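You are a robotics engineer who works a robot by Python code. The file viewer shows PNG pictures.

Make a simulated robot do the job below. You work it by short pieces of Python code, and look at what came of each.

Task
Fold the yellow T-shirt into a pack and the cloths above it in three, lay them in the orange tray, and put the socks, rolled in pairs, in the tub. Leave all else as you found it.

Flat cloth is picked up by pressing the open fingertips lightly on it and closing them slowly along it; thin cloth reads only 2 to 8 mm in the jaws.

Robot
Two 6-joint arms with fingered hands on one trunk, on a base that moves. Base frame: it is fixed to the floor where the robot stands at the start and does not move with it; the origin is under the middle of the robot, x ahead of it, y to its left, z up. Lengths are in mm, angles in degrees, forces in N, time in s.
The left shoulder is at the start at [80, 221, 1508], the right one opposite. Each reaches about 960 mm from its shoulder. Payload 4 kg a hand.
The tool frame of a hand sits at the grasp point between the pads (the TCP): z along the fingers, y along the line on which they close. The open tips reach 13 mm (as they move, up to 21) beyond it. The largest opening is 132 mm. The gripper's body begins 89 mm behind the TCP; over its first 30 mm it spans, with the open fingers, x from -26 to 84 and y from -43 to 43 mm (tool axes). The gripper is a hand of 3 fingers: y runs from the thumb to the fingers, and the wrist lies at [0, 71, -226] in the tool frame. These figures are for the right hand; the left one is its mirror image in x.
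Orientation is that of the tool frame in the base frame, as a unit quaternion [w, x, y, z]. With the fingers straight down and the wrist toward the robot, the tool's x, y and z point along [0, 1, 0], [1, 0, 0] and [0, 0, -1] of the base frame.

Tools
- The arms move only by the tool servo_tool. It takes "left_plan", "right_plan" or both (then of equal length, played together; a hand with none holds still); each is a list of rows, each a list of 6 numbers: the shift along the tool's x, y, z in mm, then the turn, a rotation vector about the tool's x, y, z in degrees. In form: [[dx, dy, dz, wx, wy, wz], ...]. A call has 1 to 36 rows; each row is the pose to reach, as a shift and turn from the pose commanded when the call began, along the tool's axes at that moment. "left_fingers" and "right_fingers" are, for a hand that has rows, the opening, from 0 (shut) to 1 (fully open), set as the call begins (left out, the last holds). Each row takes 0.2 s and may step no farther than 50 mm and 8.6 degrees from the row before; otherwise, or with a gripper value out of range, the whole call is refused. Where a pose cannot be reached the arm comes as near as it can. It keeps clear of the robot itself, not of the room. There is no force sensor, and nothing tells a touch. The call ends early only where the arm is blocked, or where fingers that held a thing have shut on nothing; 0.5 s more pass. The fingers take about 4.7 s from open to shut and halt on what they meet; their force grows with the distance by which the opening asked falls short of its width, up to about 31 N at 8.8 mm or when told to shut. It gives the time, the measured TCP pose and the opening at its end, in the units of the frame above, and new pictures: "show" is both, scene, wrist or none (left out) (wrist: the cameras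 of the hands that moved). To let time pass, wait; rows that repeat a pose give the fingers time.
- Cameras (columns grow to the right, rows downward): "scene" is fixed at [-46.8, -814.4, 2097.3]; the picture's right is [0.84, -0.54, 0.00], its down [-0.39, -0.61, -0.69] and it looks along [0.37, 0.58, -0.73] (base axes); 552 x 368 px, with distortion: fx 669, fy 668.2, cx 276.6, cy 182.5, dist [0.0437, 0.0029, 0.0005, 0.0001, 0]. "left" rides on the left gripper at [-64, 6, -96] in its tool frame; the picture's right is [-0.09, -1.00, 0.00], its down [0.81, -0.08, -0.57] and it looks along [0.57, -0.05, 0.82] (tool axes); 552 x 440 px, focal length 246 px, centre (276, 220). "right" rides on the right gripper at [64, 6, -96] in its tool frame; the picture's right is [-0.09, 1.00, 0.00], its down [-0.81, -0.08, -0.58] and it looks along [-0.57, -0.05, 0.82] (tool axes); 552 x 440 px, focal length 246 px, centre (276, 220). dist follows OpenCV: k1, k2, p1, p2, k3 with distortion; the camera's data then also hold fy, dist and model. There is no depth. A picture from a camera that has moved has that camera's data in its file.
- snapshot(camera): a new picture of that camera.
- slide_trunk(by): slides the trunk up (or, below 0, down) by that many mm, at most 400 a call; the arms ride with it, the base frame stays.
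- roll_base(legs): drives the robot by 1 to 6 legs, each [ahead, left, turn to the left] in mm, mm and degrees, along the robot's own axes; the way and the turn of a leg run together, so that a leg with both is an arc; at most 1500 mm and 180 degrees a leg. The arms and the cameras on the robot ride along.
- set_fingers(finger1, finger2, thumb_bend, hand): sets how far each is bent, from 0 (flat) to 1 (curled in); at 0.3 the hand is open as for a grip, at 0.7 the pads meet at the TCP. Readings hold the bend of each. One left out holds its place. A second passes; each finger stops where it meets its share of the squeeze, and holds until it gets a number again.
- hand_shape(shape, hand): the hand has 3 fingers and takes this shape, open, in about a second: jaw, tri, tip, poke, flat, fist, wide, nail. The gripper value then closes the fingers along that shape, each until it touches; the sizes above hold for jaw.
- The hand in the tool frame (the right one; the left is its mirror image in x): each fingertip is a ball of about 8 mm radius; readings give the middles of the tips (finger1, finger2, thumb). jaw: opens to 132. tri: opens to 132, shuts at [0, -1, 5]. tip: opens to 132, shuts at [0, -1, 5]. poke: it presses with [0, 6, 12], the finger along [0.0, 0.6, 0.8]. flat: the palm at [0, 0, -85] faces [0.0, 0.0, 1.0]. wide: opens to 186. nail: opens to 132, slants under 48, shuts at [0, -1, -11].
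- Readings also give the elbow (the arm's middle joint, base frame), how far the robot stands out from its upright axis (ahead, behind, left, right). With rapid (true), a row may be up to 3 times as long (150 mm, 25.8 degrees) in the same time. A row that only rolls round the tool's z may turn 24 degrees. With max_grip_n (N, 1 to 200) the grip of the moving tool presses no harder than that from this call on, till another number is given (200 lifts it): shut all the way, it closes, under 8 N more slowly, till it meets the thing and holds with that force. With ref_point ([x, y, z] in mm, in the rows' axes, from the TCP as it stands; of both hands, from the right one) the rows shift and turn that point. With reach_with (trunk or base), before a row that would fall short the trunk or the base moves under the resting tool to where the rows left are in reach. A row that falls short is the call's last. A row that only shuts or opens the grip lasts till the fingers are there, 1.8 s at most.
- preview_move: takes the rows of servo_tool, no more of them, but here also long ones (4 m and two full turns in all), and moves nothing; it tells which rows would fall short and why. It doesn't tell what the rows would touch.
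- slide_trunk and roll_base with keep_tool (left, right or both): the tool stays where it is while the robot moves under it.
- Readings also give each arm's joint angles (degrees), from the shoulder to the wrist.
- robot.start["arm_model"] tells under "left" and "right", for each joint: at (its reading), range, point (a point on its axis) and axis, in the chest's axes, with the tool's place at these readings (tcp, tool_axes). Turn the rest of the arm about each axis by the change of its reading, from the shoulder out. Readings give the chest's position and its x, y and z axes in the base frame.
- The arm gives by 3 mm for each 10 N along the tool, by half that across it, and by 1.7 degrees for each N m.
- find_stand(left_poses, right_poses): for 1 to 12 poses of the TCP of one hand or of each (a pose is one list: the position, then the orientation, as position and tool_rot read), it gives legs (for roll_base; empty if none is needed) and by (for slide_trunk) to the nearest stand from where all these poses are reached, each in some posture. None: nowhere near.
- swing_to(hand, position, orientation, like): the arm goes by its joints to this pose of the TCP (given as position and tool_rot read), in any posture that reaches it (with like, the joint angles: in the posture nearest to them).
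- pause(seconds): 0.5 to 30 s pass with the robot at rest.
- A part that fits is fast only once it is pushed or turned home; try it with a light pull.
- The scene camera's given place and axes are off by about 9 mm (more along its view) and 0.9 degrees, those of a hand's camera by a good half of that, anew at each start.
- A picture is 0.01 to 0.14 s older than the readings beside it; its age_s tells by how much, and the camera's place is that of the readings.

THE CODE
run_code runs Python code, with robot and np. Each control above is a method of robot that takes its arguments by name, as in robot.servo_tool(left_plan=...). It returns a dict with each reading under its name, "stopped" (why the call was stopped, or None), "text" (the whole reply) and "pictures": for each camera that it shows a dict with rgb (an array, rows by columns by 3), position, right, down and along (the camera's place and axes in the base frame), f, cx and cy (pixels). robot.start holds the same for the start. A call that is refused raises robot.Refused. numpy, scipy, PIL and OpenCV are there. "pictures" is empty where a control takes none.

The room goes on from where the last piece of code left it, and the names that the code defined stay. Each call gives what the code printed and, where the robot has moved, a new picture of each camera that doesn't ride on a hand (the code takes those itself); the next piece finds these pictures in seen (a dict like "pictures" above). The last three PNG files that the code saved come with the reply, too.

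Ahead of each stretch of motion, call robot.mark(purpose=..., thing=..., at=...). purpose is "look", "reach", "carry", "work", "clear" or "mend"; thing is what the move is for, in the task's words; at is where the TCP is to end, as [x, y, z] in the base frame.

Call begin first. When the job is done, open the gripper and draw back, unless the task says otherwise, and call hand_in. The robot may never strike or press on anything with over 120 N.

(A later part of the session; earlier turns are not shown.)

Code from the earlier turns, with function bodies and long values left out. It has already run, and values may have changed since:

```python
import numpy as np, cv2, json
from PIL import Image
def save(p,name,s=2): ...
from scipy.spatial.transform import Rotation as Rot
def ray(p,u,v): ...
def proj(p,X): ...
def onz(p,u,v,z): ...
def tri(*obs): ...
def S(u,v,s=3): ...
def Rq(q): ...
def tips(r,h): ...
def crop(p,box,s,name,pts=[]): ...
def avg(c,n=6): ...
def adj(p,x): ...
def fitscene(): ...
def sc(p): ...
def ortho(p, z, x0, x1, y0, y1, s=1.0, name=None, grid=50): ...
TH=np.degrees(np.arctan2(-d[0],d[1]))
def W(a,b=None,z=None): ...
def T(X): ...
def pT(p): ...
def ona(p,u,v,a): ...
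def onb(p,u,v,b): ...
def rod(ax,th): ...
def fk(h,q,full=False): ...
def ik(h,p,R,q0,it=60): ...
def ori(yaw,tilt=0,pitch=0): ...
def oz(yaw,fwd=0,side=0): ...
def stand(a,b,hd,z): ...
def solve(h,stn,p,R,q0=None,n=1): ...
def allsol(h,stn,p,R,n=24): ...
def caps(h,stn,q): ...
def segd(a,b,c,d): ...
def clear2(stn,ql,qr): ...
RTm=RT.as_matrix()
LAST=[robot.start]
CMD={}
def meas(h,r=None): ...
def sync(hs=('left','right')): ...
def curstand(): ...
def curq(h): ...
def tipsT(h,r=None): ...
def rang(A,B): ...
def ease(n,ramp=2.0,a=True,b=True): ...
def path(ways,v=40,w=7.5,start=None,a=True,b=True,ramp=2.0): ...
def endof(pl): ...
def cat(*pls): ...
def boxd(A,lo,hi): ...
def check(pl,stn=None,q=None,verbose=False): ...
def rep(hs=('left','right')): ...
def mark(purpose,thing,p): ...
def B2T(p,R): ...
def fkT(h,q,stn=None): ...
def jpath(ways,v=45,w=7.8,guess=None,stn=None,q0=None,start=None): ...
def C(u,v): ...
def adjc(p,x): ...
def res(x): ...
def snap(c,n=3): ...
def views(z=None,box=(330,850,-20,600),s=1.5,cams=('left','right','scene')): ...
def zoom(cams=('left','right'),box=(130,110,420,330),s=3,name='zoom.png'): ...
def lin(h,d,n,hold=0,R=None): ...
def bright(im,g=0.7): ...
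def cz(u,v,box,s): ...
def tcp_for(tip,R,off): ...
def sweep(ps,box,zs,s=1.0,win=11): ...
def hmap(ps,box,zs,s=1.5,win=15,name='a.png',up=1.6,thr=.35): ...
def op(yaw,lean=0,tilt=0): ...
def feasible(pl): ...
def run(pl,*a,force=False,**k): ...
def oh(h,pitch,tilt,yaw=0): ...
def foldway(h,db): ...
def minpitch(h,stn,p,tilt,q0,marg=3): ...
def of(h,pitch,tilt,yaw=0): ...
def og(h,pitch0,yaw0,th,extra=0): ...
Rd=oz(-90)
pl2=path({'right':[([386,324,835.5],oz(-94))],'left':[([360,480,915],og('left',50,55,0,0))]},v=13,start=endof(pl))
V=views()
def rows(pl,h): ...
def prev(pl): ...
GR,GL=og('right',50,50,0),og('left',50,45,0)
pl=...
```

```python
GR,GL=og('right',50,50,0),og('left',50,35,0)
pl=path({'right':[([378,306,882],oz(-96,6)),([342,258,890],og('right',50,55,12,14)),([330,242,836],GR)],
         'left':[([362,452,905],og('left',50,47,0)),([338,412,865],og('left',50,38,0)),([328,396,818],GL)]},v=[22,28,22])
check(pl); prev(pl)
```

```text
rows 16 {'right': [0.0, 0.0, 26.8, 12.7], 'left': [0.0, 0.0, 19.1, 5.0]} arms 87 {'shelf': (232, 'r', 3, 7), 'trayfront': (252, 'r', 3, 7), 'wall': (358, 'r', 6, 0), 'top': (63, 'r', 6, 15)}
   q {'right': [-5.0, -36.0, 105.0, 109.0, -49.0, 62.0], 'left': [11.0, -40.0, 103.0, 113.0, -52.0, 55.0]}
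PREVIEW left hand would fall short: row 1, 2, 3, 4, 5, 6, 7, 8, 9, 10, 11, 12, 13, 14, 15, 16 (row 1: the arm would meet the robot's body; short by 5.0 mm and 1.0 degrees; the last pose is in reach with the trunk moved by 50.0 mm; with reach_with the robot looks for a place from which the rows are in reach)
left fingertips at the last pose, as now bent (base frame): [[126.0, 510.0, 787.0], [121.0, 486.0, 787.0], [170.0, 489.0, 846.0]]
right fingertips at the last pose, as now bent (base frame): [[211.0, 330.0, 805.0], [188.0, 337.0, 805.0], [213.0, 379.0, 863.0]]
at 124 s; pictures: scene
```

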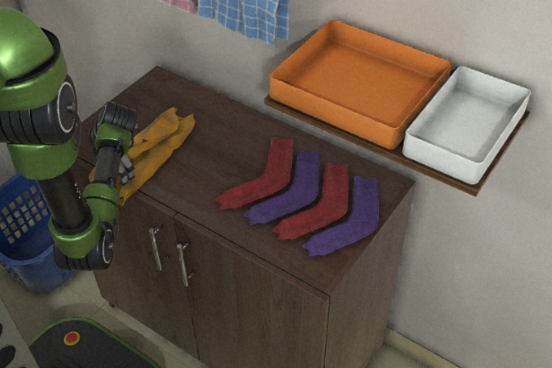

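```python
def pose7(p,R):
    q=Rot.from_matrix(RTm@R).as_quat(); return [*map(float,W(p)),float(q[3]),*map(float,q[:3])]
def fw(h,aend=620):
    b=285 if h=='right' else 375; y0=50 if h=='right' else 42
    return [([328,b+(-40 if h=='right' else 22),825],og(h,50,y0,0)),([348,b,820],og(h,50,y0,0)),([360,b,905],og(h,50,y0,15,6)),([400,b,980],og(h,50,y0,30,12)),([480,b,1000],og(h,50,y0,42,18)),([aend-60,b,965],og(h,50,y0,52,22)),([aend,b,872],og(h,50,y0,58,24))]
for ae in(600,640):
    r=robot.find_stand(left_poses=[pose7(*x) for x in fw('left',ae)],right_poses=[pose7(*x) for x in fw('right',ae)]); print(ae,r['text'])
r=robot.find_stand(left_poses=[pose7(*x) for x in fw('left')[:4]],right_poses=[pose7(*x) for x in fw('right')[:4]]); print(r['text'])
for stn in(stand(-6,284,0,1408),stand(-6,284,0,1460),stand(-50,330,0,1400),stand(-70,330,0,1380)):
    Q={'left':[10,-30,100,100,-60,70],'right':[-10,-30,100,110,-45,63]}
    print(stn[0])
    for i in range(7):
        o=[]
        for h in Q:
            Q[h],e,ea=solve(h,stn,*fw(h,630)[i],Q[h]); o.append((Q[h].round().astype(int).tolist(),round(e),(caps(h,stn,Q[h])[1][0]-stn[0]).round().tolist()))
        print('   ',o)
print((caps('left',curstand(),curq('left'))[1][0]-curstand()[0]))
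```

```text
600 legs: None
by: None
640 legs: None
by: None
legs: [[-75.0, 0.0, 0.0]]
by: 0.0
[  -6.  284. 1408.]
    [([22, -37, 104, 101, -66, 64], 0, [-105.0, 146.0, -322.0]), ([-7, -35, 103, 112, -47, 59], 0, [-107.0, -245.0, -329.0])]
    [([8, -35, 102, 108, -54, 61], 0, [-105.0, 194.0, -329.0]), ([-22, -31, 100, 123, -34, 51], 0, [-71.0, -281.0, -342.0])]
    [([10, -32, 122, 77, -60, 107], 0, [-88.0, 192.0, -338.0]), ([-13, -28, 119, 75, -45, 113], 0, [-62.0, -253.0, -349.0])]
    [([7, -15, 129, 59, -78, 143], 0, [18.0, 213.0, -372.0]), ([-8, -12, 124, 58, -70, 148], 0, [39.0, -227.0, -375.0])]
    [([4, 7, 113, 56, -91, 155], 0, [159.0, 226.0, -367.0]), ([-7, 9, 107, 58, -84, 157], 0, [175.0, -210.0, -363.0])]
    [([2, 25, 83, 53, -92, 151], 0, [267.0, 226.0, -325.0]), ([-6, 28, 74, 58, -86, 151], 0, [285.0, -198.0, -313.0])]
    [([1, 43, 37, 52, -79, 132], 0, [358.0, 224.0, -249.0]), ([-6, 59, 2, 62, -69, 119], 15, [415.0, -183.0, -161.0])]
[  -6.  284. 1460.]
    [([22, -33, 92, 104, -68, 56], 0, [-82.0, 156.0, -336.0]), ([-7, -31, 91, 118, -50, 50], 0, [-82.0, -242.0, -341.0])]
    [([8, -31, 90, 113, -57, 52], 0, [-80.0, 198.0, -342.0]), ([-22, -27, 88, 132, -39, 41], 0, [-48.0, -272.0, -352.0])]
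    [([10, -31, 113, 82, -58, 98], 0, [-80.0, 193.0, -342.0]), ([-13, -27, 110, 83, -44, 102], 0, [-55.0, -251.0, -352.0])]
    [([7, -17, 121, 61, -74, 135], 0, [6.0, 212.0, -370.0]), ([-8, -13, 117, 62, -65, 139], 0, [29.0, -228.0, -374.0])]
    [([4, 4, 107, 56, -86, 148], 0, [142.0, 225.0, -371.0]), ([-7, 7, 100, 59, -80, 150], 0, [161.0, -211.0, -367.0])]
    [([2, 23, 76, 53, -87, 144], 0, [261.0, 226.0, -328.0]), ([-6, 28, 66, 59, -82, 144], 0, [283.0, -198.0, -314.0])]
    [([1, 56, 2, 57, -66, 114], 13, [407.0, 224.0, -180.0]), ([-6, 44, 26, 58, -73, 128], 42, [362.0, -189.0, -243.0])]
[ -50.  330. 1400.]
    [([-3, -33, 103, 112, -43, 61], 0, [-94.0, 230.0, -336.0]), ([11, -29, 102, 99, -62, 70], 0, [-71.0, -192.0, -345.0])]
    [([-11, -29, 101, 117, -36, 58], 0, [-72.0, 248.0, -345.0]), ([-3, -27, 99, 105, -49, 67], 0, [-57.0, -228.0, -352.0])]
    [([-4, -26, 120, 70, -47, 117], 0, [-50.0, 230.0, -355.0]), ([0, -22, 117, 76, -59, 113], 0, [-28.0, -220.0, -362.0])]
    [([-2, -8, 124, 54, -72, 150], 0, [64.0, 221.0, -376.0]), ([1, -5, 119, 63, -78, 145], 0, [83.0, -221.0, -377.0])]
    [([-2, 13, 105, 53, -86, 158], 0, [201.0, 215.0, -355.0]), ([0, 16, 99, 61, -89, 153], 0, [215.0, -220.0, -350.0])]
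    [([-3, 32, 72, 52, -86, 151], 0, [308.0, 209.0, -297.0]), ([-2, 35, 63, 59, -89, 145], 0, [325.0, -215.0, -283.0])]
    [([-3, 47, 32, 51, -74, 135], 26, [377.0, 203.0, -226.0]), ([-2, 51, 23, 56, -79, 129], 45, [391.0, -210.0, -207.0])]
[ -70.  330. 1380.]
    [([-3, -31, 106, 107, -42, 67], 0, [-85.0, 228.0, -340.0]), ([10, -28, 105, 97, -61, 75], 0, [-62.0, -197.0, -350.0])]
    [([-9, -28, 104, 111, -35, 65], 0, [-63.0, 243.0, -349.0]), ([-3, -25, 102, 102, -49, 73], 0, [-47.0, -227.0, -356.0])]
    [([-4, -22, 121, 67, -49, 123], 0, [-30.0, 228.0, -361.0]), ([0, -19, 118, 73, -60, 118], 0, [-8.0, -221.0, -367.0])]
    [([-2, -4, 123, 53, -74, 153], 0, [92.0, 220.0, -376.0]), ([1, -1, 118, 62, -79, 148], 0, [109.0, -221.0, -375.0])]
    [([-2, 17, 103, 53, -87, 159], 0, [225.0, 215.0, -346.0]), ([0, 20, 97, 61, -90, 155], 0, [238.0, -220.0, -340.0])]
    [([-3, 36, 68, 52, -87, 151], 0, [328.0, 208.0, -279.0]), ([-1, 40, 59, 59, -89, 145], 0, [345.0, -214.0, -264.0])]
    [([-3, 51, 28, 50, -75, 135], 33, [391.0, 202.0, -205.0]), ([-2, 53, 22, 56, -80, 130], 54, [399.0, -210.0, -193.0])]
[  -8.8  141.8 -358.5]
at 124 s; pictures: scene
```

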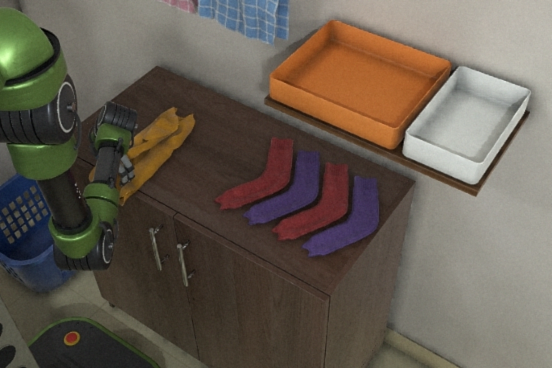

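```python
def basenow():
    x,y,h=LAST[0]['robot x, y, heading']; return T([x,y,0])[:2],h-TH
def rollto(a,b,hd=0,keep=None):
    x,y,h=LAST[0]['robot x, y, heading']; D=Rot.from_euler('z',-h,degrees=True).apply(W(a,b,0)-[x,y,0]); th=np.radians(TH+hd-h)
    tw=Rot.from_euler('z',-th/2).apply(D)[:2]/(np.sinc(th/2/np.pi))
    kw={'keep_tool':keep} if keep else {}
    r=robot.roll_base(legs=[[float(tw[0]),float(tw[1]),float(np.degrees(th))]],**kw); LAST[0]=r; sync()
    print('base',basenow(),r['stopped']); return r
mark('reach','yellow T-shirt',CMD['right'][0])
rollto(-48,328,0,keep='both'); rep()
GR,GL=og('right',50,48,0),og('left',50,42,0)
pl=path({'right':[([378,310,882],oz(-96,6)),([342,266,890],og('right',50,53,12,14)),([330,250,838],GR)],
         'left':[([358,455,905],og('left',50,50,0)),([338,418,865],og('left',50,44,0)),([330,402,818],GL)]},v=[22,28,22])
check(pl); prev(pl)
```

```text
base (array([-47.3, 331.2]), np.float64(0.07658869216356834)) None
t 126.6 left [362.6 480.  916.4] err [0. 0. 0.] 0.0 gap 59.5 tips [[-12.0, 37.3, 4.6], [11.2, 36.8, 4.8], [0.0, -39.4, 3.3]] tipz [884.9 885.3 944.3]
t 126.6 right [383.3 323.8 838.3] err [0. 0. 0.] 0.0 gap 57.0 tips [[11.8, 36.1, 4.4], [-12.0, 37.1, 5.0], [0.0, -37.5, 3.8]] tipz [833.9 833.3 834.5]
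rows 16 {'right': [0.0, 0.0, 30.9, 10.6], 'left': [0.0, 0.0, 33.1, 4.6]} arms 87 {'shelf': (241, 'r', 3, 7), 'trayfront': (261, 'r', 3, 7), 'wall': (360, 'r', 6, 0), 'top': (55, 'l', 6, 15)}
   q {'right': [7.0, -31.0, 104.0, 102.0, -57.0, 69.0], 'left': [-1.0, -32.0, 100.0, 113.0, -46.0, 59.0]}
PREVIEW left hand would fall short: row 2, 3, 4, 5, 6, 7, 8, 9, 10, 11, 12, 13, 14, 15, 16 (row 2: the arm would meet the robot's body; short by 8.0 mm and 2.0 degrees; another posture of the arm reaches the last pose; with reach_with the robot looks for a place from which the rows are in reach)
left fingertips at the last pose, as now bent (base frame): [[127.0, 518.0, 786.0], [120.0, 495.0, 786.0], [169.0, 492.0, 845.0]]
right fingertips at the last pose, as now bent (base frame): [[209.0, 339.0, 808.0], [186.0, 347.0, 805.0], [212.0, 387.0, 864.0]]
at 127 s; pictures: scene
```

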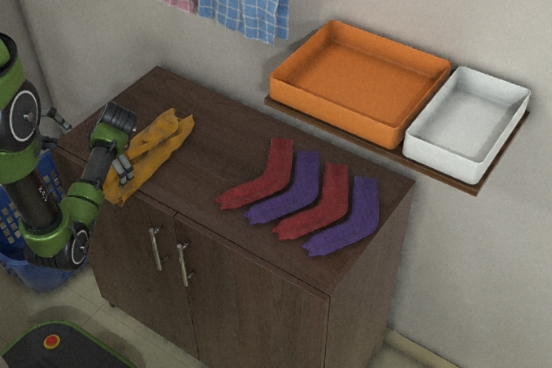

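```python
print(curq('left'),curq('right'))
def pv(h,p,R):
    r=robot.preview_move(**{h+'_plan':rows({h:[(np.array(p,float),R)]},h)}); return r['text'].split('\n')[0][:210]
p0,R0=CMD['left']
for nm,p,R in[('same',p0,R0),('in',p0+[0,-20,0],R0),('up',p0+[0,0,20],R0),('down',p0+[0,0,-20],R0),('back',p0+[-20,0,0],R0),('fwd',p0+[20,0,0],R0),('yaw40',p0,og('left',50,40,0)),('p35',p0,og('left',35,55,0)),('end',[330,402,818],GL),('end2',[348,375,820],GL)]:
    print(nm,solve('left',curstand(),p,R,curq('left'))[0],pv('left',p,R))
```

```text
[ 28.1 -22.2 112.3  89.5 -83.9  90.5] [-22.8  -0.9 102.6  35.3 -82.4 118.2]
same [ 27.8 -21.7 111.9  89.5 -83.6  90.6] every row is in reach
in [ 23.4 -23.1 112.8  89.6 -79.2  90.2] every row is in reach
up [ 27.8 -22.  115.4  89.2 -83.7  93.9] every row is in reach
down [ 27.8 -21.3 108.2  89.9 -83.6  87.3] every row is in reach
back [ 30.2 -24.4 113.7  89.6 -86.1  89.7] left hand would fall short: row 1 (row 1: the arm would meet the robot's body; short by 9.0 mm and 0.0 degrees; the last pose is in reach with the trunk moved by 50.0 mm; with reach_with the robot looks for a p
fwd [ 25.7 -19.  109.9  89.4 -81.6  91.4] every row is in reach
yaw40 [ 23.3 -30.7 117.1  91.7 -63.3  86.1] left hand would fall short: row 1 (row 1: the arm would meet the robot's body; short by 0.0 mm and 13.0 degrees; the last pose is in reach with the trunk moved by 150.0 mm; with reach_with the robot looks for a
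p35 [ 20.5 -21.7 120.5  72.5 -78.5 102.6] every row is in reach
end [ -0.5 -32.  100.4 112.5 -45.8  59.3] left hand would fall short: row 1 (row 1: the arm would meet the robot's body; short by 118.0 mm and 12.0 degrees; another posture of the arm reaches the last pose; with reach_with the robot looks for a place f
end2 [-10.3 -29.3  99.5 118.7 -36.8  55.6] left hand would fall short: row 1 (row 1: the arm would meet the robot's body; short by 130.0 mm and 12.0 degrees; another posture of the arm reaches the last pose; with reach_with the robot looks for a place f
at 127 s; pictures: scene
```

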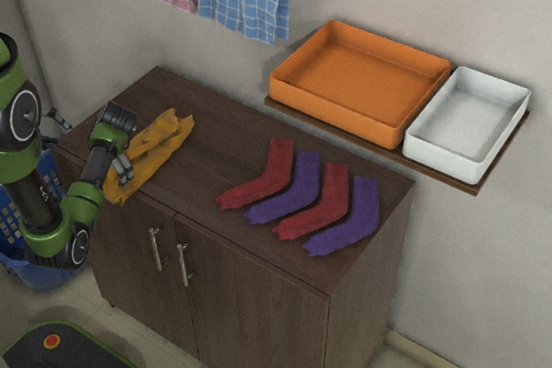

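```python
pl=path({'right':[([378,306,884],oz(-96,6)),([346,268,893],og('right',50,53,12,14)),([334,254,872],og('right',50,50,4,4)),([330,250,838],GR)],
         'left':[([372,452,916],og('left',48,55,0)),([372,402,908],og('left',46,48,0)),([338,394,868],og('left',48,42,0)),([330,398,818],GL)]},v=[22,28,24,22])
check(pl); prev(pl)
```

```text
rows 18 {'right': [0.0, 0.0, 30.7, 8.1], 'left': [0.0, 0.0, 30.5, 9.4]} arms 84 {'shelf': (237, 'r', 3, 7), 'trayfront': (257, 'r', 3, 7), 'wall': (360, 'r', 6, 0), 'top': (55, 'l', 6, 17)}
   q {'right': [7.0, -31.0, 104.0, 102.0, -57.0, 69.0], 'left': [-2.0, -32.0, 100.0, 114.0, -44.0, 58.0]}
PREVIEW left hand would fall short: row 4, 5, 6, 7, 8, 9, 10, 11, 12, 13, 14, 15, 16, 17, 18 (row 4: the arm would meet the robot's body; short by 5.0 mm and 0.0 degrees; another posture of the arm reaches the last pose; with reach_with the robot looks for a place from which the rows are in reach)
left fingertips at the last pose, as now bent (base frame): [[129.0, 515.0, 786.0], [121.0, 492.0, 786.0], [171.0, 488.0, 845.0]]
right fingertips at the last pose, as now bent (base frame): [[208.0, 339.0, 807.0], [186.0, 347.0, 805.0], [212.0, 387.0, 864.0]]
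at 127 s; pictures: scene
```

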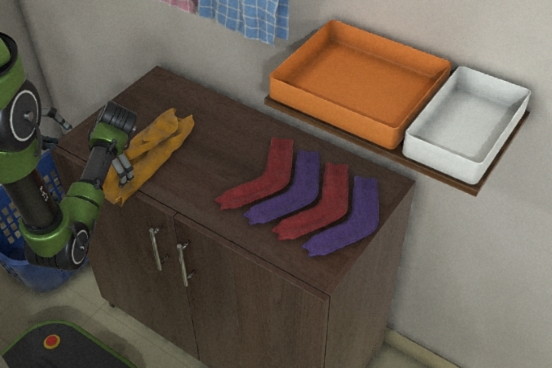

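```python
def pvq(h,Qs):
    P_=[fkT(h,np.array(q,float)) for q in Qs]; off=CMD[h][0]-fkT(h,curq(h))[0]
    r=robot.preview_move(**{h+'_plan':rows({h:[(p+off,R) for p,R in P_]},h)}); t=r['text'].split('\n')[0]; return t[:60]+' ... '+t[t.find('('):t.find('(')+80] if 'short' in t else t
q=curq('left')
for j,d in[(0,-40),(0,20),(1,-16),(2,20),(2,-20),(3,30),(3,-30),(4,40),(4,-25),(5,-40),(5,40)]:
    Qs=[q+np.eye(6)[j]*d*(i+1)/8 for i in range(8)]; print(j,d,pvq('left',Qs))
for j1 in(15,5,-5):
    q1=q.copy(); q1[0]=j1
    Qs=[q+(q1-q)*(i+1)/4 for i in range(4)]+[q1+np.eye(6)[1]*-2*(i+1) for i in range(10)]; print('j1',j1,pvq('left',Qs))
```

```text
0 -40 every row is in reach
0 20 every row is in reach
1 -16 left hand would fall short: row 1, 2, 3, 4, 5, 6, 7, 8 (row  ... (row 1: the arm would meet the robot's body; short by 5.0 mm and 0.0 degrees; th
2 20 every row is in reach
2 -20 every row is in reach
3 30 every row is in reach
3 -30 every row is in reach
4 40 every row is in reach
4 -25 every row is in reach
5 -40 every row is in reach
5 40 every row is in reach
j1 15 left hand would fall short: row 7, 8, 9, 10, 11, 12, 13, 14  ... (row 7: the arm would meet the robot's body; short by 15.0 mm and 2.0 degrees; t
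j1 5 every row is in reach
j1 -5 every row is in reach
at 127 s; pictures: scene
```

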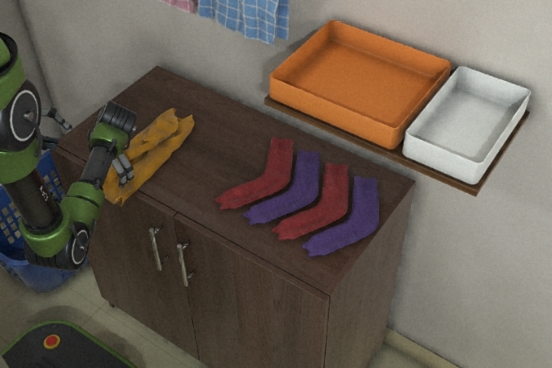

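```python
def ok(pl):
    n=len(next(iter(pl.values()))); k=int(np.ceil(n/36)); sub={h:pl[h][::-1][::k][::-1] for h in pl}
    t=robot.preview_move(**{h+'_plan':rows(sub,h) for h in sub})['text']
    if 'short' in t: print('PREVIEW',t[:500]); return False
    return True
pl=path({'right':[([378,304,886],oz(-96,6)),([346,266,893],og('right',50,53,12,14)),([334,254,872],og('right',50,50,4,4)),([330,250,838],GR)],
         'left':[([392,450,920],og('left',46,53,0)),([388,402,912],og('left',44,44,0)),([340,392,872],og('left',47,40,0)),([330,398,818],GL)]},v=[22,28,26,22])
check(pl)
if ok(pl):
    mark('reach','yellow T-shirt',pl['right'][-1][0])
    run(pl,fl=56/132,fr=56/132); V=views()
    Image.fromarray(bright(crop(V['scene'],(60,130,180,240),8,'b.png'))).save('b.png')
```

```text
rows 18 {'right': [0.0, 0.0, 30.5, 8.6], 'left': [0.0, 0.0, 29.2, 11.5]} arms 85 {'shelf': (236, 'r', 3, 7), 'trayfront': (256, 'r', 3, 7), 'wall': (360, 'r', 6, 0), 'top': (55, 'l', 6, 17)}
   q {'right': [7.0, -31.0, 104.0, 102.0, -57.0, 69.0], 'left': [-2.0, -32.0, 100.0, 114.0, -44.0, 58.0]}
t 132.2 right [330.3 250.4 838.1] err [0.3 0.4 0.1] 0.3 gap 56.0 tips [[11.9, 36.9, 5.2], [-12.0, 35.5, 5.3], [0.3, -37.3, 3.3]] tipz [806.4 807.4 864.7]
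t 132.2 left [329.7 398.  818.1] err [-0.3 -0.   0.1] 0.2 gap 56.6 tips [[-11.7, 35.9, 5.2], [11.6, 36.1, 4.5], [-0.4, -37.1, 4.1]] tipz [787.3 787.6 843.8]
at 132 s; pictures: scene, hands.png, top.png, b.png
```

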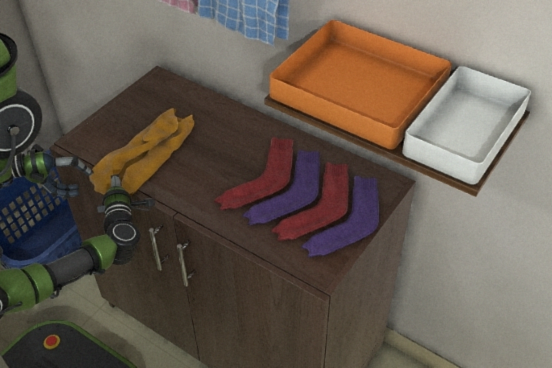

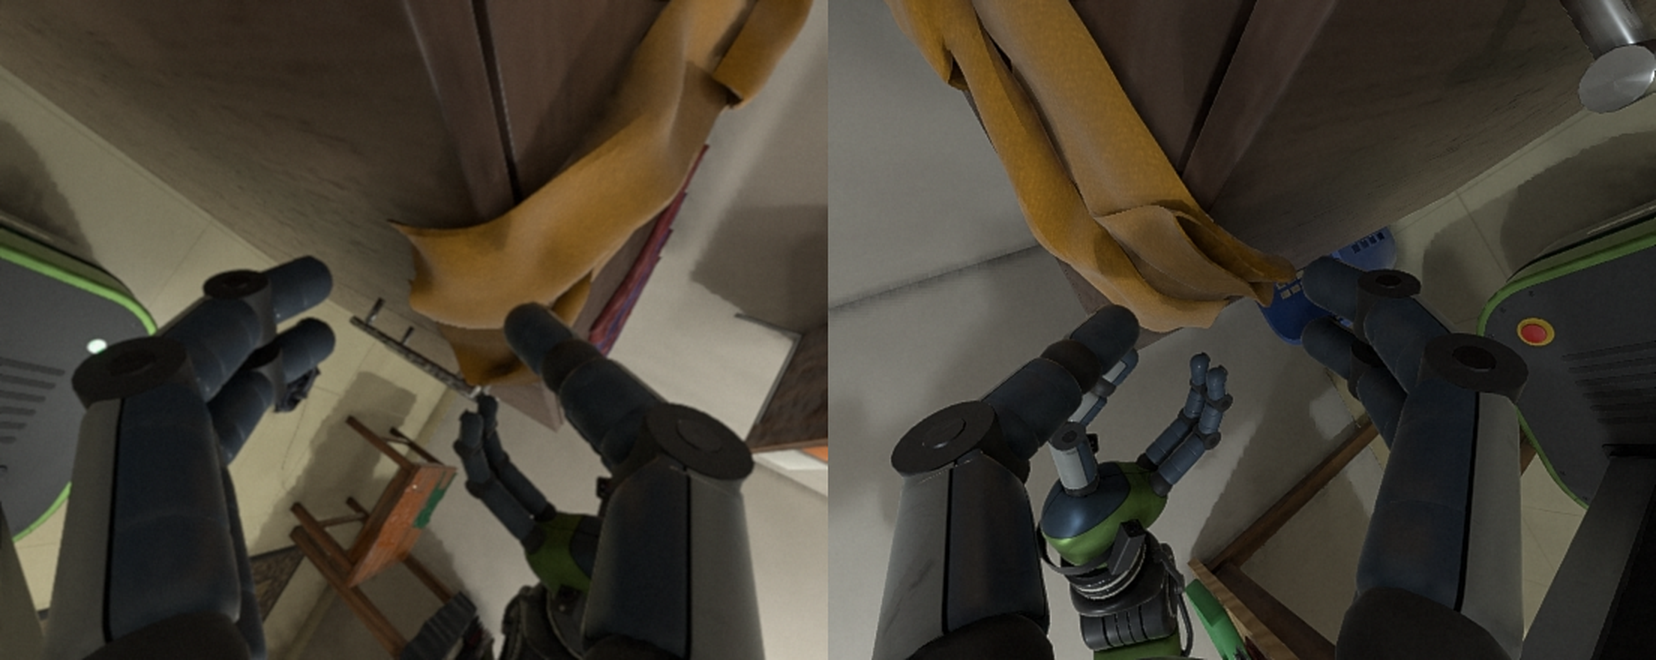

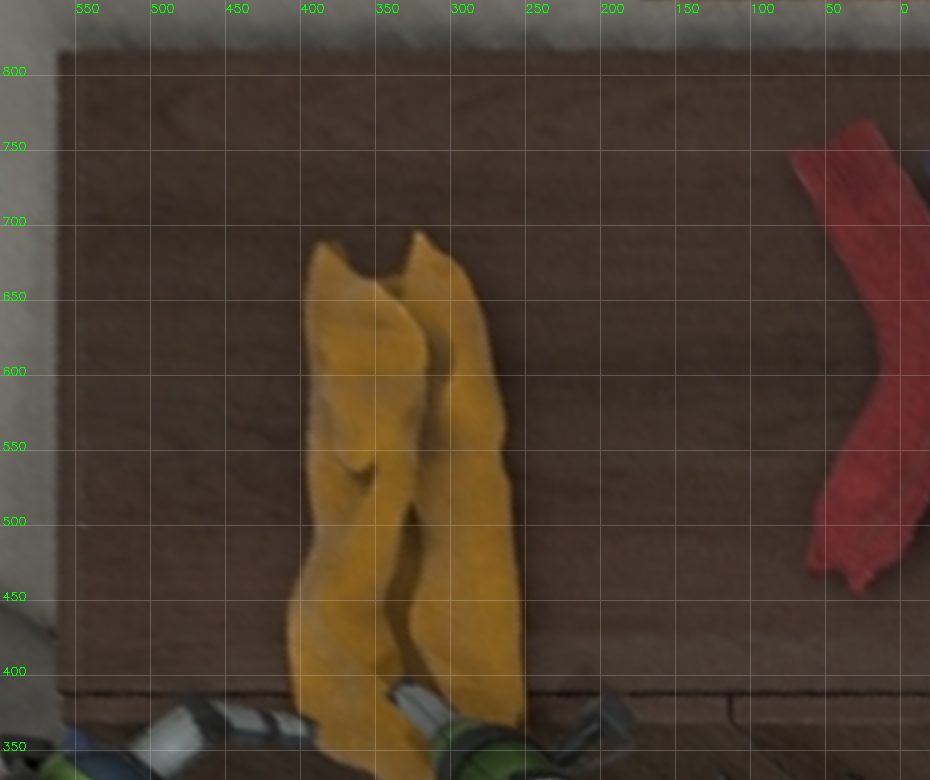

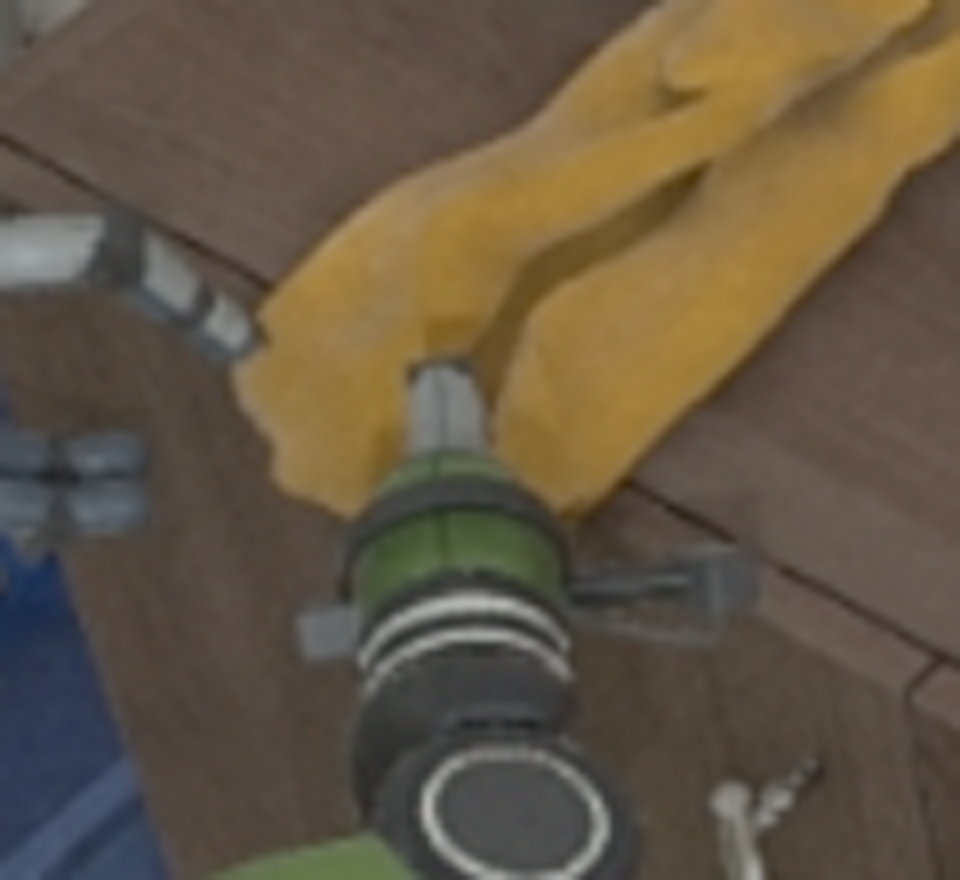

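```python
L,Rr_=V['left'],V['right']
print(L['position'],Rr_['position'])
for nm,uv in[('tipA',(388,222)),('e1',(440,229)),('e2',(490,222)),('e3',(520,203)),('hem1',(414,260)),('hem2',(410,303)),('hem3',(450,327)),('hem4',(500,329)),('rightcorner',(470,385))]:
    print('L',nm,[onb(L,*C(*uv),b) for b in(390,370,340,260)])
for nm,uv in[('corner',(1270,305)),('D',(1300,272)),('e',(1250,247)),('e2',(1210,220)),('lhem',(1215,325)),('lhem2',(1160,331)),('flap',(1225,297))]:
    print('R',nm,[onb(Rr_,*C(*uv),b) for b in(250,270,330,380)])
print(tri((L,*C(388,222)),(Rr_,*C(1300,272))))
print(tri((L,*C(470,385)),(Rr_,*C(1270,305))))
print(tri((L,*C(410,303)),(Rr_,*C(1215,325)),(V['scene'],*cz(275,485,(60,130),8))))
print('door edge',onz(L,*C(480,220),818),onz(L,*C(410,10),818),onz(Rr_,*C(1210,215),818),onz(Rr_,*C(1330,5),818))
```

```text
[316.2 500.1 875. ] [324.  140.6 891.6]
L tipA [array([362.2, 390. , 775.2]), array([370.6, 370. , 757.1]), array([383.1, 340. , 729.9]), array([416.6, 260. , 657.3])]
L e1 [array([367.1, 390. , 798.4]), array([376.3, 370. , 784.5]), array([390.2, 340. , 763.6]), array([427.1, 260. , 708. ])]
L e2 [array([376.1, 390. , 814.8]), array([386.9, 370. , 803.9]), array([403.2, 340. , 787.5]), array([446.7, 260. , 743.8])]
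L e3 [array([386.4, 390. , 820.9]), array([399.1, 370. , 811. ]), array([418.2, 340. , 796.3]), array([469.1, 260. , 756.9])]
L hem1 [array([352. , 390. , 796.2]), array([358.5, 370. , 781.9]), array([368.3, 340. , 760.4]), array([394.3, 260. , 703.2])]
L hem2 [array([336.9, 390. , 805. ]), array([340.6, 370. , 792.3]), array([346.2, 340. , 773.2]), array([361.2, 260. , 722.4])]
L hem3 [array([335.9, 390. , 823.4]), array([339.4, 370. , 814. ]), array([344.8, 340. , 799.9]), array([359. , 260. , 762.4])]
L hem4 [array([342.7, 390. , 838.4]), array([347.5, 370. , 831.8]), array([354.7, 340. , 821.8]), array([373.9, 260. , 795.2])]
L rightcorner [array([322.7, 390. , 839.6]), array([323.9, 370. , 833.1]), array([325.6, 340. , 823.5]), array([330.3, 260. , 797.7])]
R corner [array([329.8, 250. , 816.8]), array([330.8, 270. , 803.1]), array([334. , 330. , 762.1]), array([336.6, 380. , 727.9])]
R D [array([335.5, 250. , 797.2]), array([337.6, 270. , 779.9]), array([343.9, 330. , 728.1]), array([349.2, 380. , 685. ])]
R e [array([351.9, 250. , 811.8]), array([357.1, 270. , 797.2]), array([372.4, 330. , 753.5]), array([385.1, 380. , 717. ])]
R e2 [array([366.4, 250. , 821.1]), array([374.1, 270. , 808.2]), array([397.4, 330. , 769.6]), array([416.8, 380. , 737.4])]
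R lhem [array([332.5, 250. , 839.7]), array([334. , 270. , 830.2]), array([338.7, 330. , 801.7]), array([342.5, 380. , 777.9])]
R lhem2 [array([338.6, 250. , 856.9]), array([341.3, 270. , 850.5]), array([349.3, 330. , 831.5]), array([355.9, 380. , 815.6])]
R flap [array([339.4, 250. , 831.2]), array([342.2, 270. , 820.2]), array([350.6, 330. , 787. ]), array([357.6, 380. , 759.4])]
(array([363.3, 340.3, 727.2]), [19.6, 19.6])
(array([330.3, 272.1, 801.6]), [0.6, 0.6])
(array([341.2, 365.4, 787.8]), [1.4, 2.7, 2.3])
door edge [369.  402.2 818. ] [370.2 463.  818. ] [369.4 253.2 818. ] [371.7 180.2 818. ]
at 132 s; pictures: none, as the robot has not moved
```

```python
Fo=[0,84/2+8,5]
wl=[[328,398,772],[350,376,772],[350,374,806]]; wr=[[330,246,784],[349,265,784],[349,266,806]]
pl=path({'left':[(tcp_for(x,GL,Fo),GL) for x in wl],'right':[(tcp_for(x,GR,Fo),GR) for x in wr]},v=[5,10,10])
check(pl)
if ok(pl):
    mark('reach','yellow T-shirt',pl['right'][-1][0])
    run(pl,fl=84/132,fr=84/132); V=views(cams=('left','right')); print(tipsT('left'),tipsT('right'))
```

```text
rows 14 {'left': [0.0, 0.0, 34.2, 3.2], 'right': [0.0, 0.0, 35.4, 2.3]} arms 18 {'shelf': (344, 'r', 3, 13), 'trayfront': (367, 'r', 3, 13), 'wall': (430, 'l', 5, 9), 'top': (36, 'l', 6, 9)}
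   q {'left': [-15.0, -27.0, 103.0, 115.0, -30.0, 62.0], 'right': [-5.0, -26.0, 103.0, 104.0, -44.0, 71.0]}
t 135.6 left [371.5 355.4 846.4] err [ 0.5  0.4 -1.1] 0.3 gap 82.6 tips [[-12.2, 48.7, 5.3], [12.7, 48.6, 5.0], [0.2, -49.6, 4.1]] tipz [805.8 806.1 881.6]
t 135.6 right [368.5 286.2 847.8] err [ 0.5 -0.8  0.3] 0.4 gap 83.5 tips [[12.0, 49.2, 4.9], [-11.9, 49.7, 4.5], [0.4, -51.1, 3.8]] tipz [806.8 806.7 884.7]
[[359.2 382.8 805.8]
 [342.5 364.4 806.1]
 [397.6 331.8 881.6]] [[358.8 257.8 806.8]
 [340.6 273.3 806.7]
 [392.7 312.2 884.7]]
at 136 s; pictures: scene, hands.png
```

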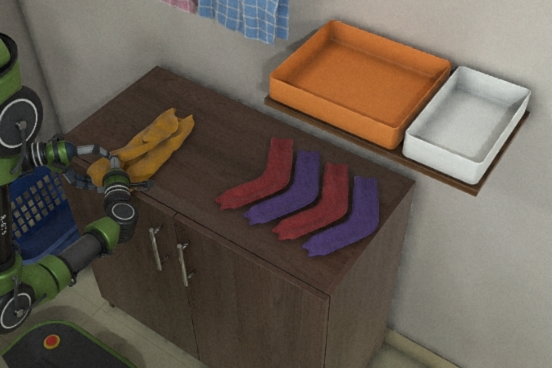

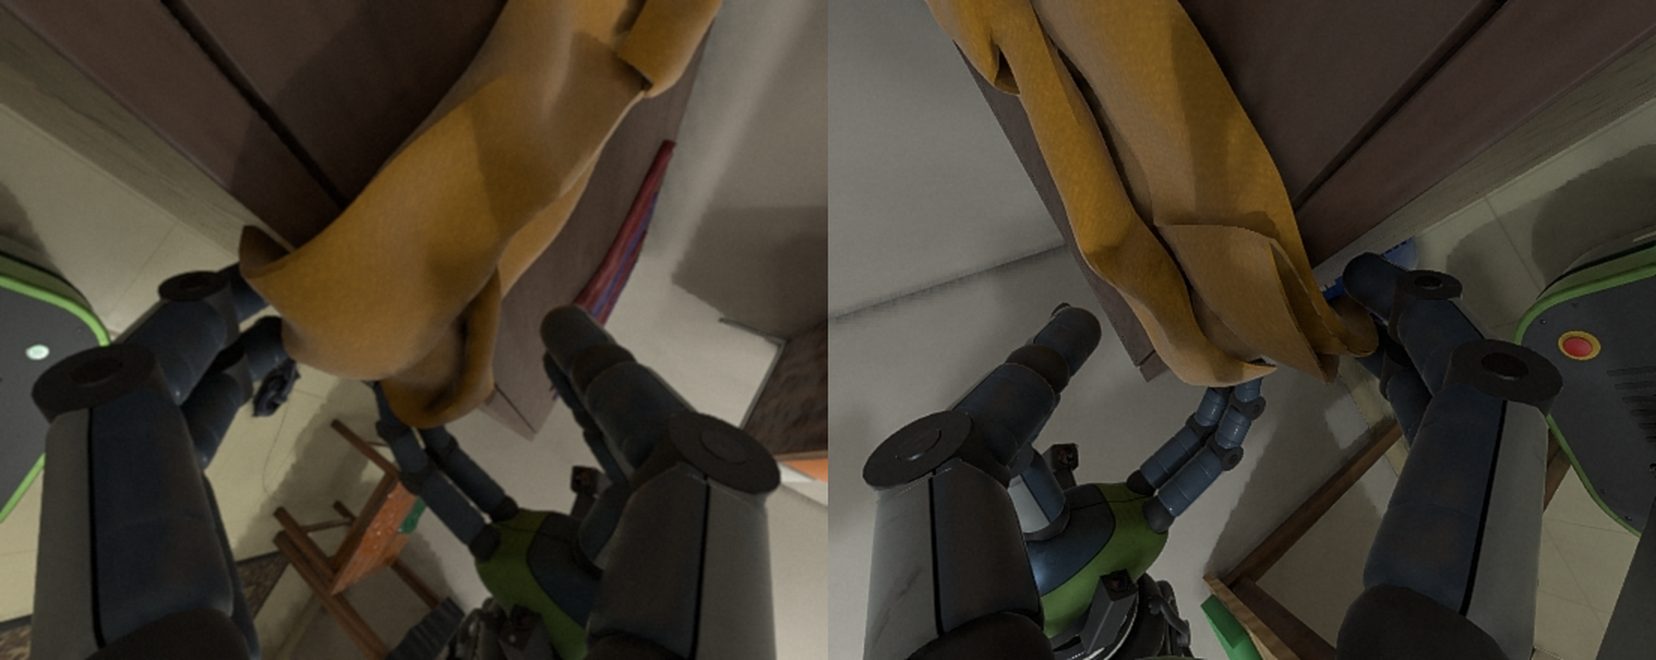

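```python
pl={'left':lin('left',GL[:,1]*41+[0,0,7],14,3),'right':lin('right',GR[:,1]*41+[0,7,7],14,3)}
mark('reach','yellow T-shirt',pl['right'][-1][0])
run(pl,fl=0,fr=0); V=views(cams=('left','right')); print(tipsT('left'),tipsT('right'))
```

```text
t 139.4 left [351.2 372.5 823.1] err [-0.3 -0.2 -0. ] 0.1 gap 0.0 tips [[-12.0, 6.1, 6.1], [12.6, 5.2, 5.6], [-0.3, -13.2, 4.2]] tipz [814.5 815.5 830.5]
t 139.4 right [350.5 274.7 822.6] err [ 0.2  0.3 -0.5] 0.3 gap 0.0 tips [[12.4, 5.3, 6.2], [-12.1, 5.3, 6.5], [0.2, -9.1, 5.1]] tipz [814.5 814.4 826.3]
[[359.8 380.9 814.5]
 [343.4 362.5 815.5]
 [360.  364.9 830.5]] [[360.6 267.4 814.5]
 [342.6 284.1 814.4]
 [357.2 281.8 826.3]]
at 140 s; pictures: scene, hands.png
```

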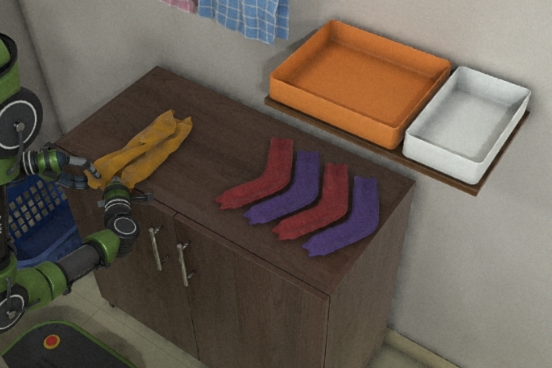

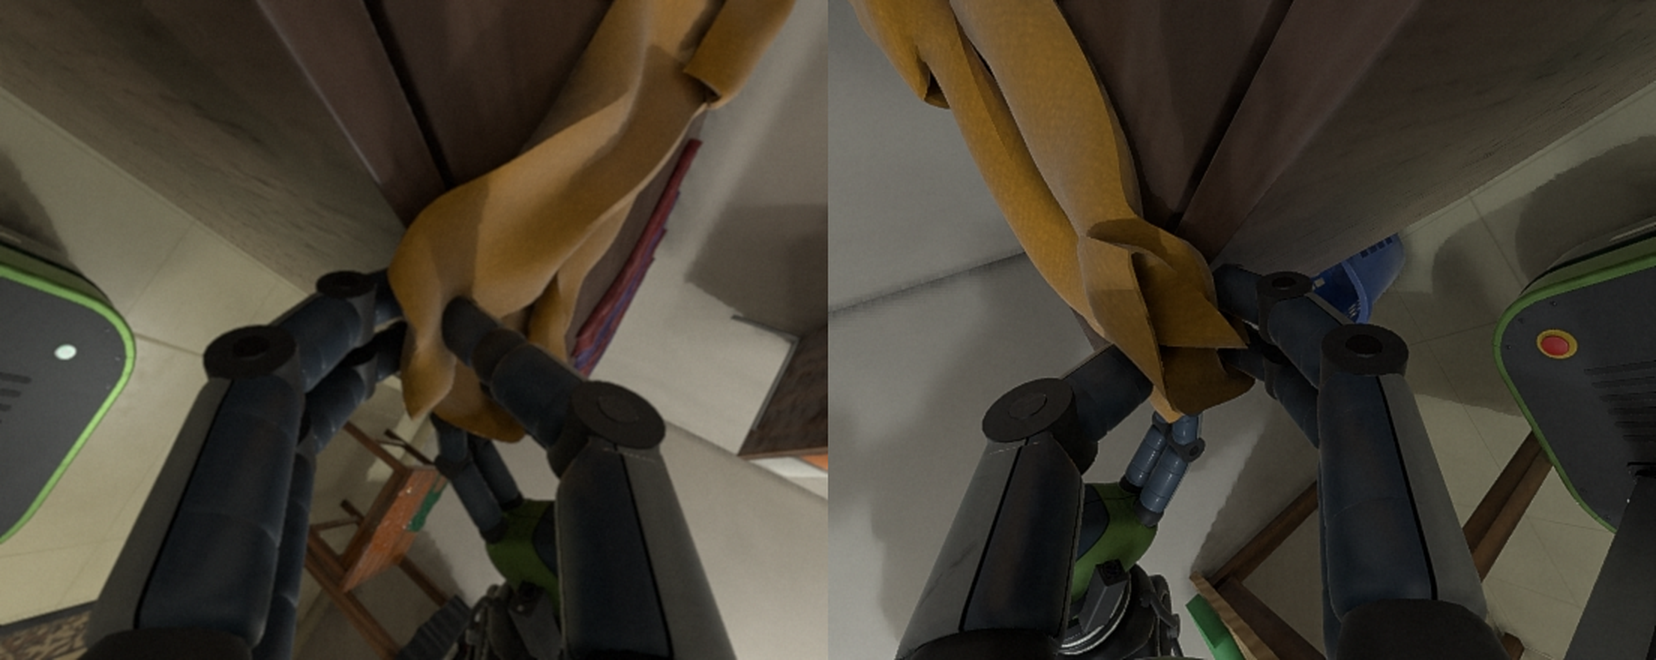

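```python
def gw(a,z,th,ex,db=0): return ([a,275+db,z],og('right',50,48,th,ex)),([a,374+db,z],og('left',50,42,th,ex))
ws=[gw(350,860,5,2),gw(356,925,17,8),gw(385,980,31,16,1),gw(455,1000,44,22,4)]
pl=path({'right':[w[0] for w in ws],'left':[w[1] for w in ws]},v=22)
q=check(pl)
ws2=[gw(520,975,52,24,8),gw(570,915,57,26,10),gw(585,872,60,26,12)]
check(path({'right':[w[0] for w in ws2],'left':[w[1] for w in ws2]},v=22,start=endof(pl)),q=q)
if ok(pl):
    mark('work','yellow T-shirt',pl['right'][-1][0])
    run(pl); V=views()
```

```text
rows 13 {'right': [0.0, 0.0, 18.3, 11.2], 'left': [0.0, 0.0, 15.5, 14.3]} arms 46 {'shelf': (109, 'r', 3, 12), 'trayfront': (120, 'r', 3, 12), 'wall': (277, 'r', 6, 12), 'top': (54, 'r', 6, 0)}
   q {'right': [-1.0, 13.0, 102.0, 60.0, -92.0, 154.0], 'left': [-2.0, 12.0, 107.0, 54.0, -90.0, 156.0]}
rows 11 {'right': [12.3, 0.6, 15.7, 15.9], 'left': [0.0, 0.0, 15.5, 9.9]} arms 42 {'shelf': (105, 'r', 3, 1), 'trayfront': (114, 'r', 3, 1), 'wall': (117, 'r', 3, 9), 'top': (72, 'r', 6, 10)}
   q {'right': [-3.0, 49.0, 22.0, 56.0, -78.0, 128.0], 'left': [-3.0, 46.0, 31.0, 51.0, -77.0, 133.0]}
t 142.7 right [ 455.7  279.3 1000.7] err [0.7 0.3 0.7] 0.2 gap 0.0 tips [[12.4, 5.3, 6.2], [-12.1, 5.3, 6.5], [0.2, -9.1, 5.1]] tipz [ 987.9 1000.3  998.7]
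t 142.7 left [ 456.6  377.1 1000.3] err [ 1.6 -0.9  0.3] 0.7 gap 0.0 tips [[-12.0, 6.1, 6.1], [12.6, 5.2, 5.6], [-0.3, -13.2, 4.2]] tipz [ 988.2 1000.3  999.4]
at 143 s; pictures: scene, hands.png, top.png
```

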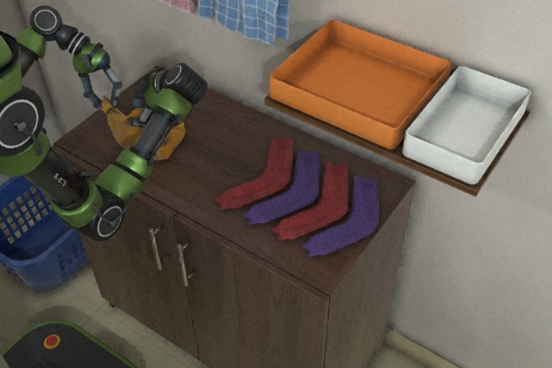

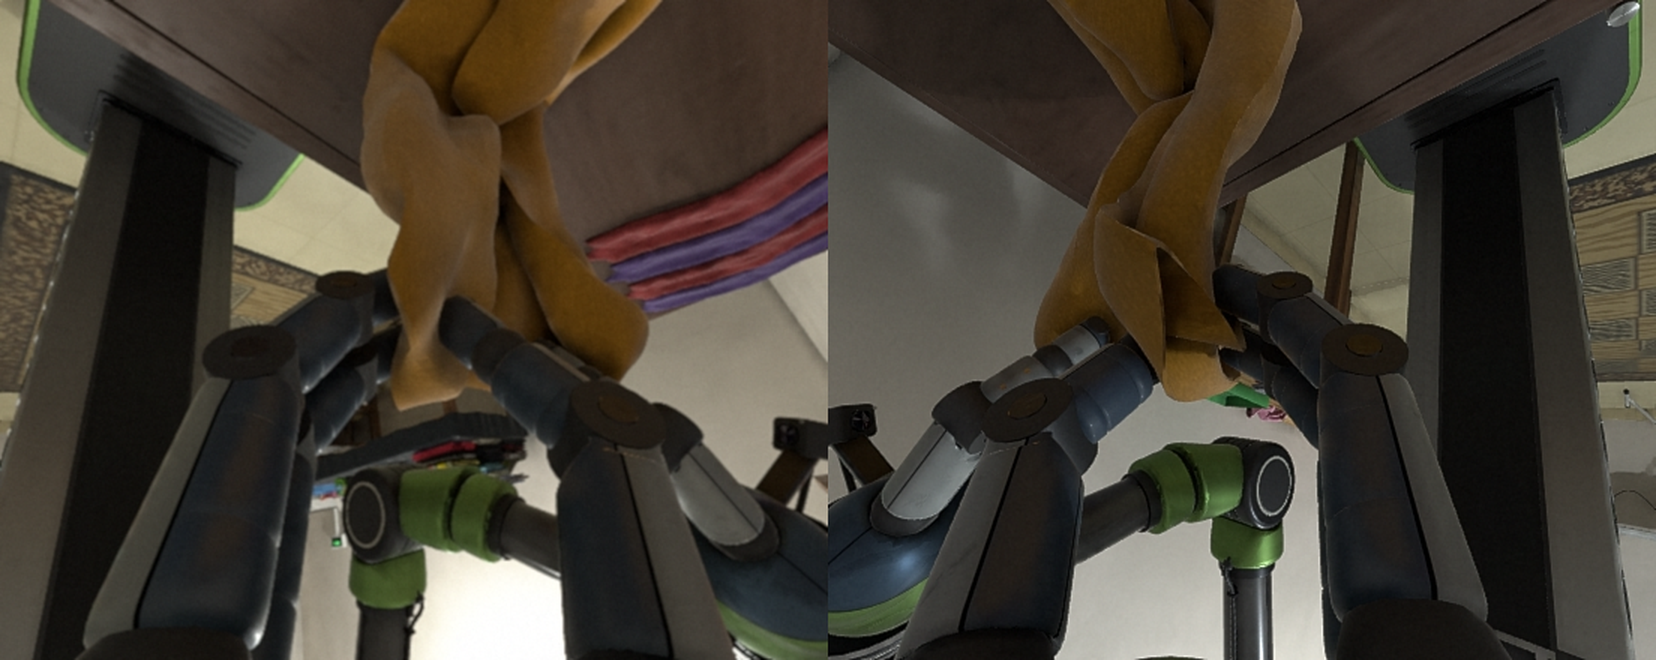

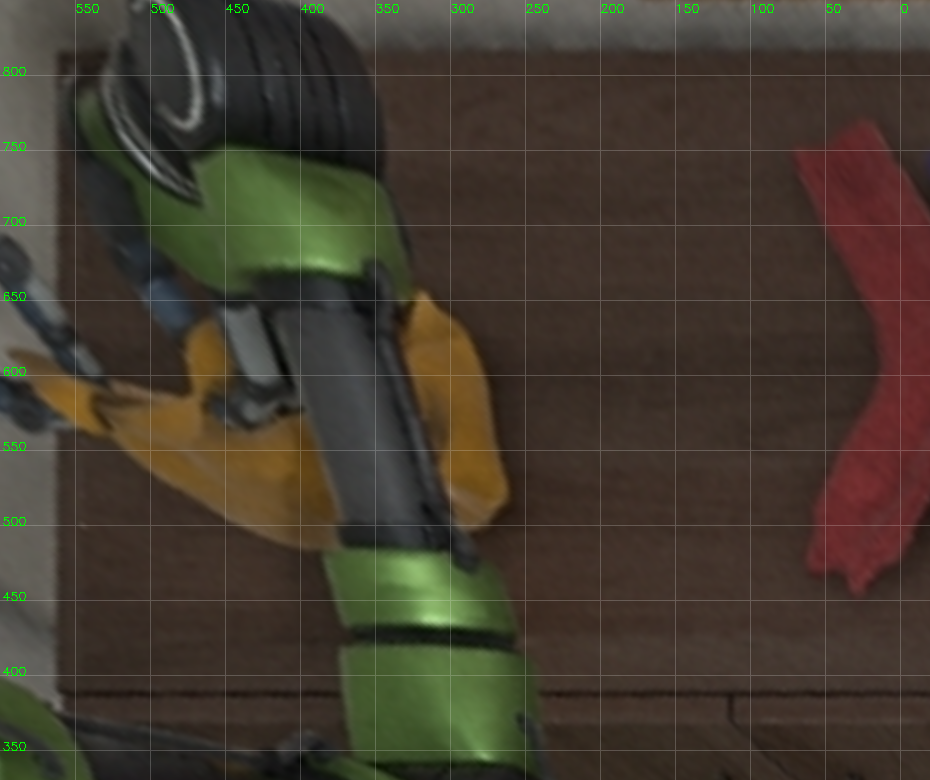

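```python
mark('work','yellow T-shirt',[625,336,872])
rollto(10,331,0)
ws2=[gw(570,972,52,24,8),gw(612,915,56,26,10),gw(624,874,58,26,12)]
pl=path({'right':[w[0] for w in ws2],'left':[w[1] for w in ws2]},v=20); check(pl)
if ok(pl): run(pl); V=views()
```

```text
base (array([  7.8, 331.8]), np.float64(-0.3234113078364338)) None
rows 11 {'right': [0.0, 0.0, 17.9, 7.9], 'left': [0.0, 0.0, 14.8, 6.4]} arms 42 {'shelf': (99, 'r', 3, 0), 'trayfront': (107, 'r', 3, 0), 'wall': (79, 'r', 3, 10), 'top': (70, 'r', 6, 10)}
   q {'right': [-3.0, 42.0, 35.0, 56.0, -81.0, 131.0], 'left': [-3.0, 37.0, 48.0, 51.0, -81.0, 137.0]}
t 147.6 right [624.2 287.9 875.3] err [0.2 0.9 1.3] 0.3 gap 0.0 tips [[12.4, 5.3, 6.2], [-12.1, 5.3, 6.5], [0.2, -9.1, 5.1]] tipz [862.5 877.7 871.6]
t 147.6 left [624.7 384.8 875.5] err [ 0.7 -1.2  1.5] 0.6 gap 0.0 tips [[-12.0, 6.1, 6.1], [12.6, 5.2, 5.6], [-0.3, -13.2, 4.2]] tipz [863.7 878.1 871.8]
at 148 s; pictures: scene, hands.png, top.png
```

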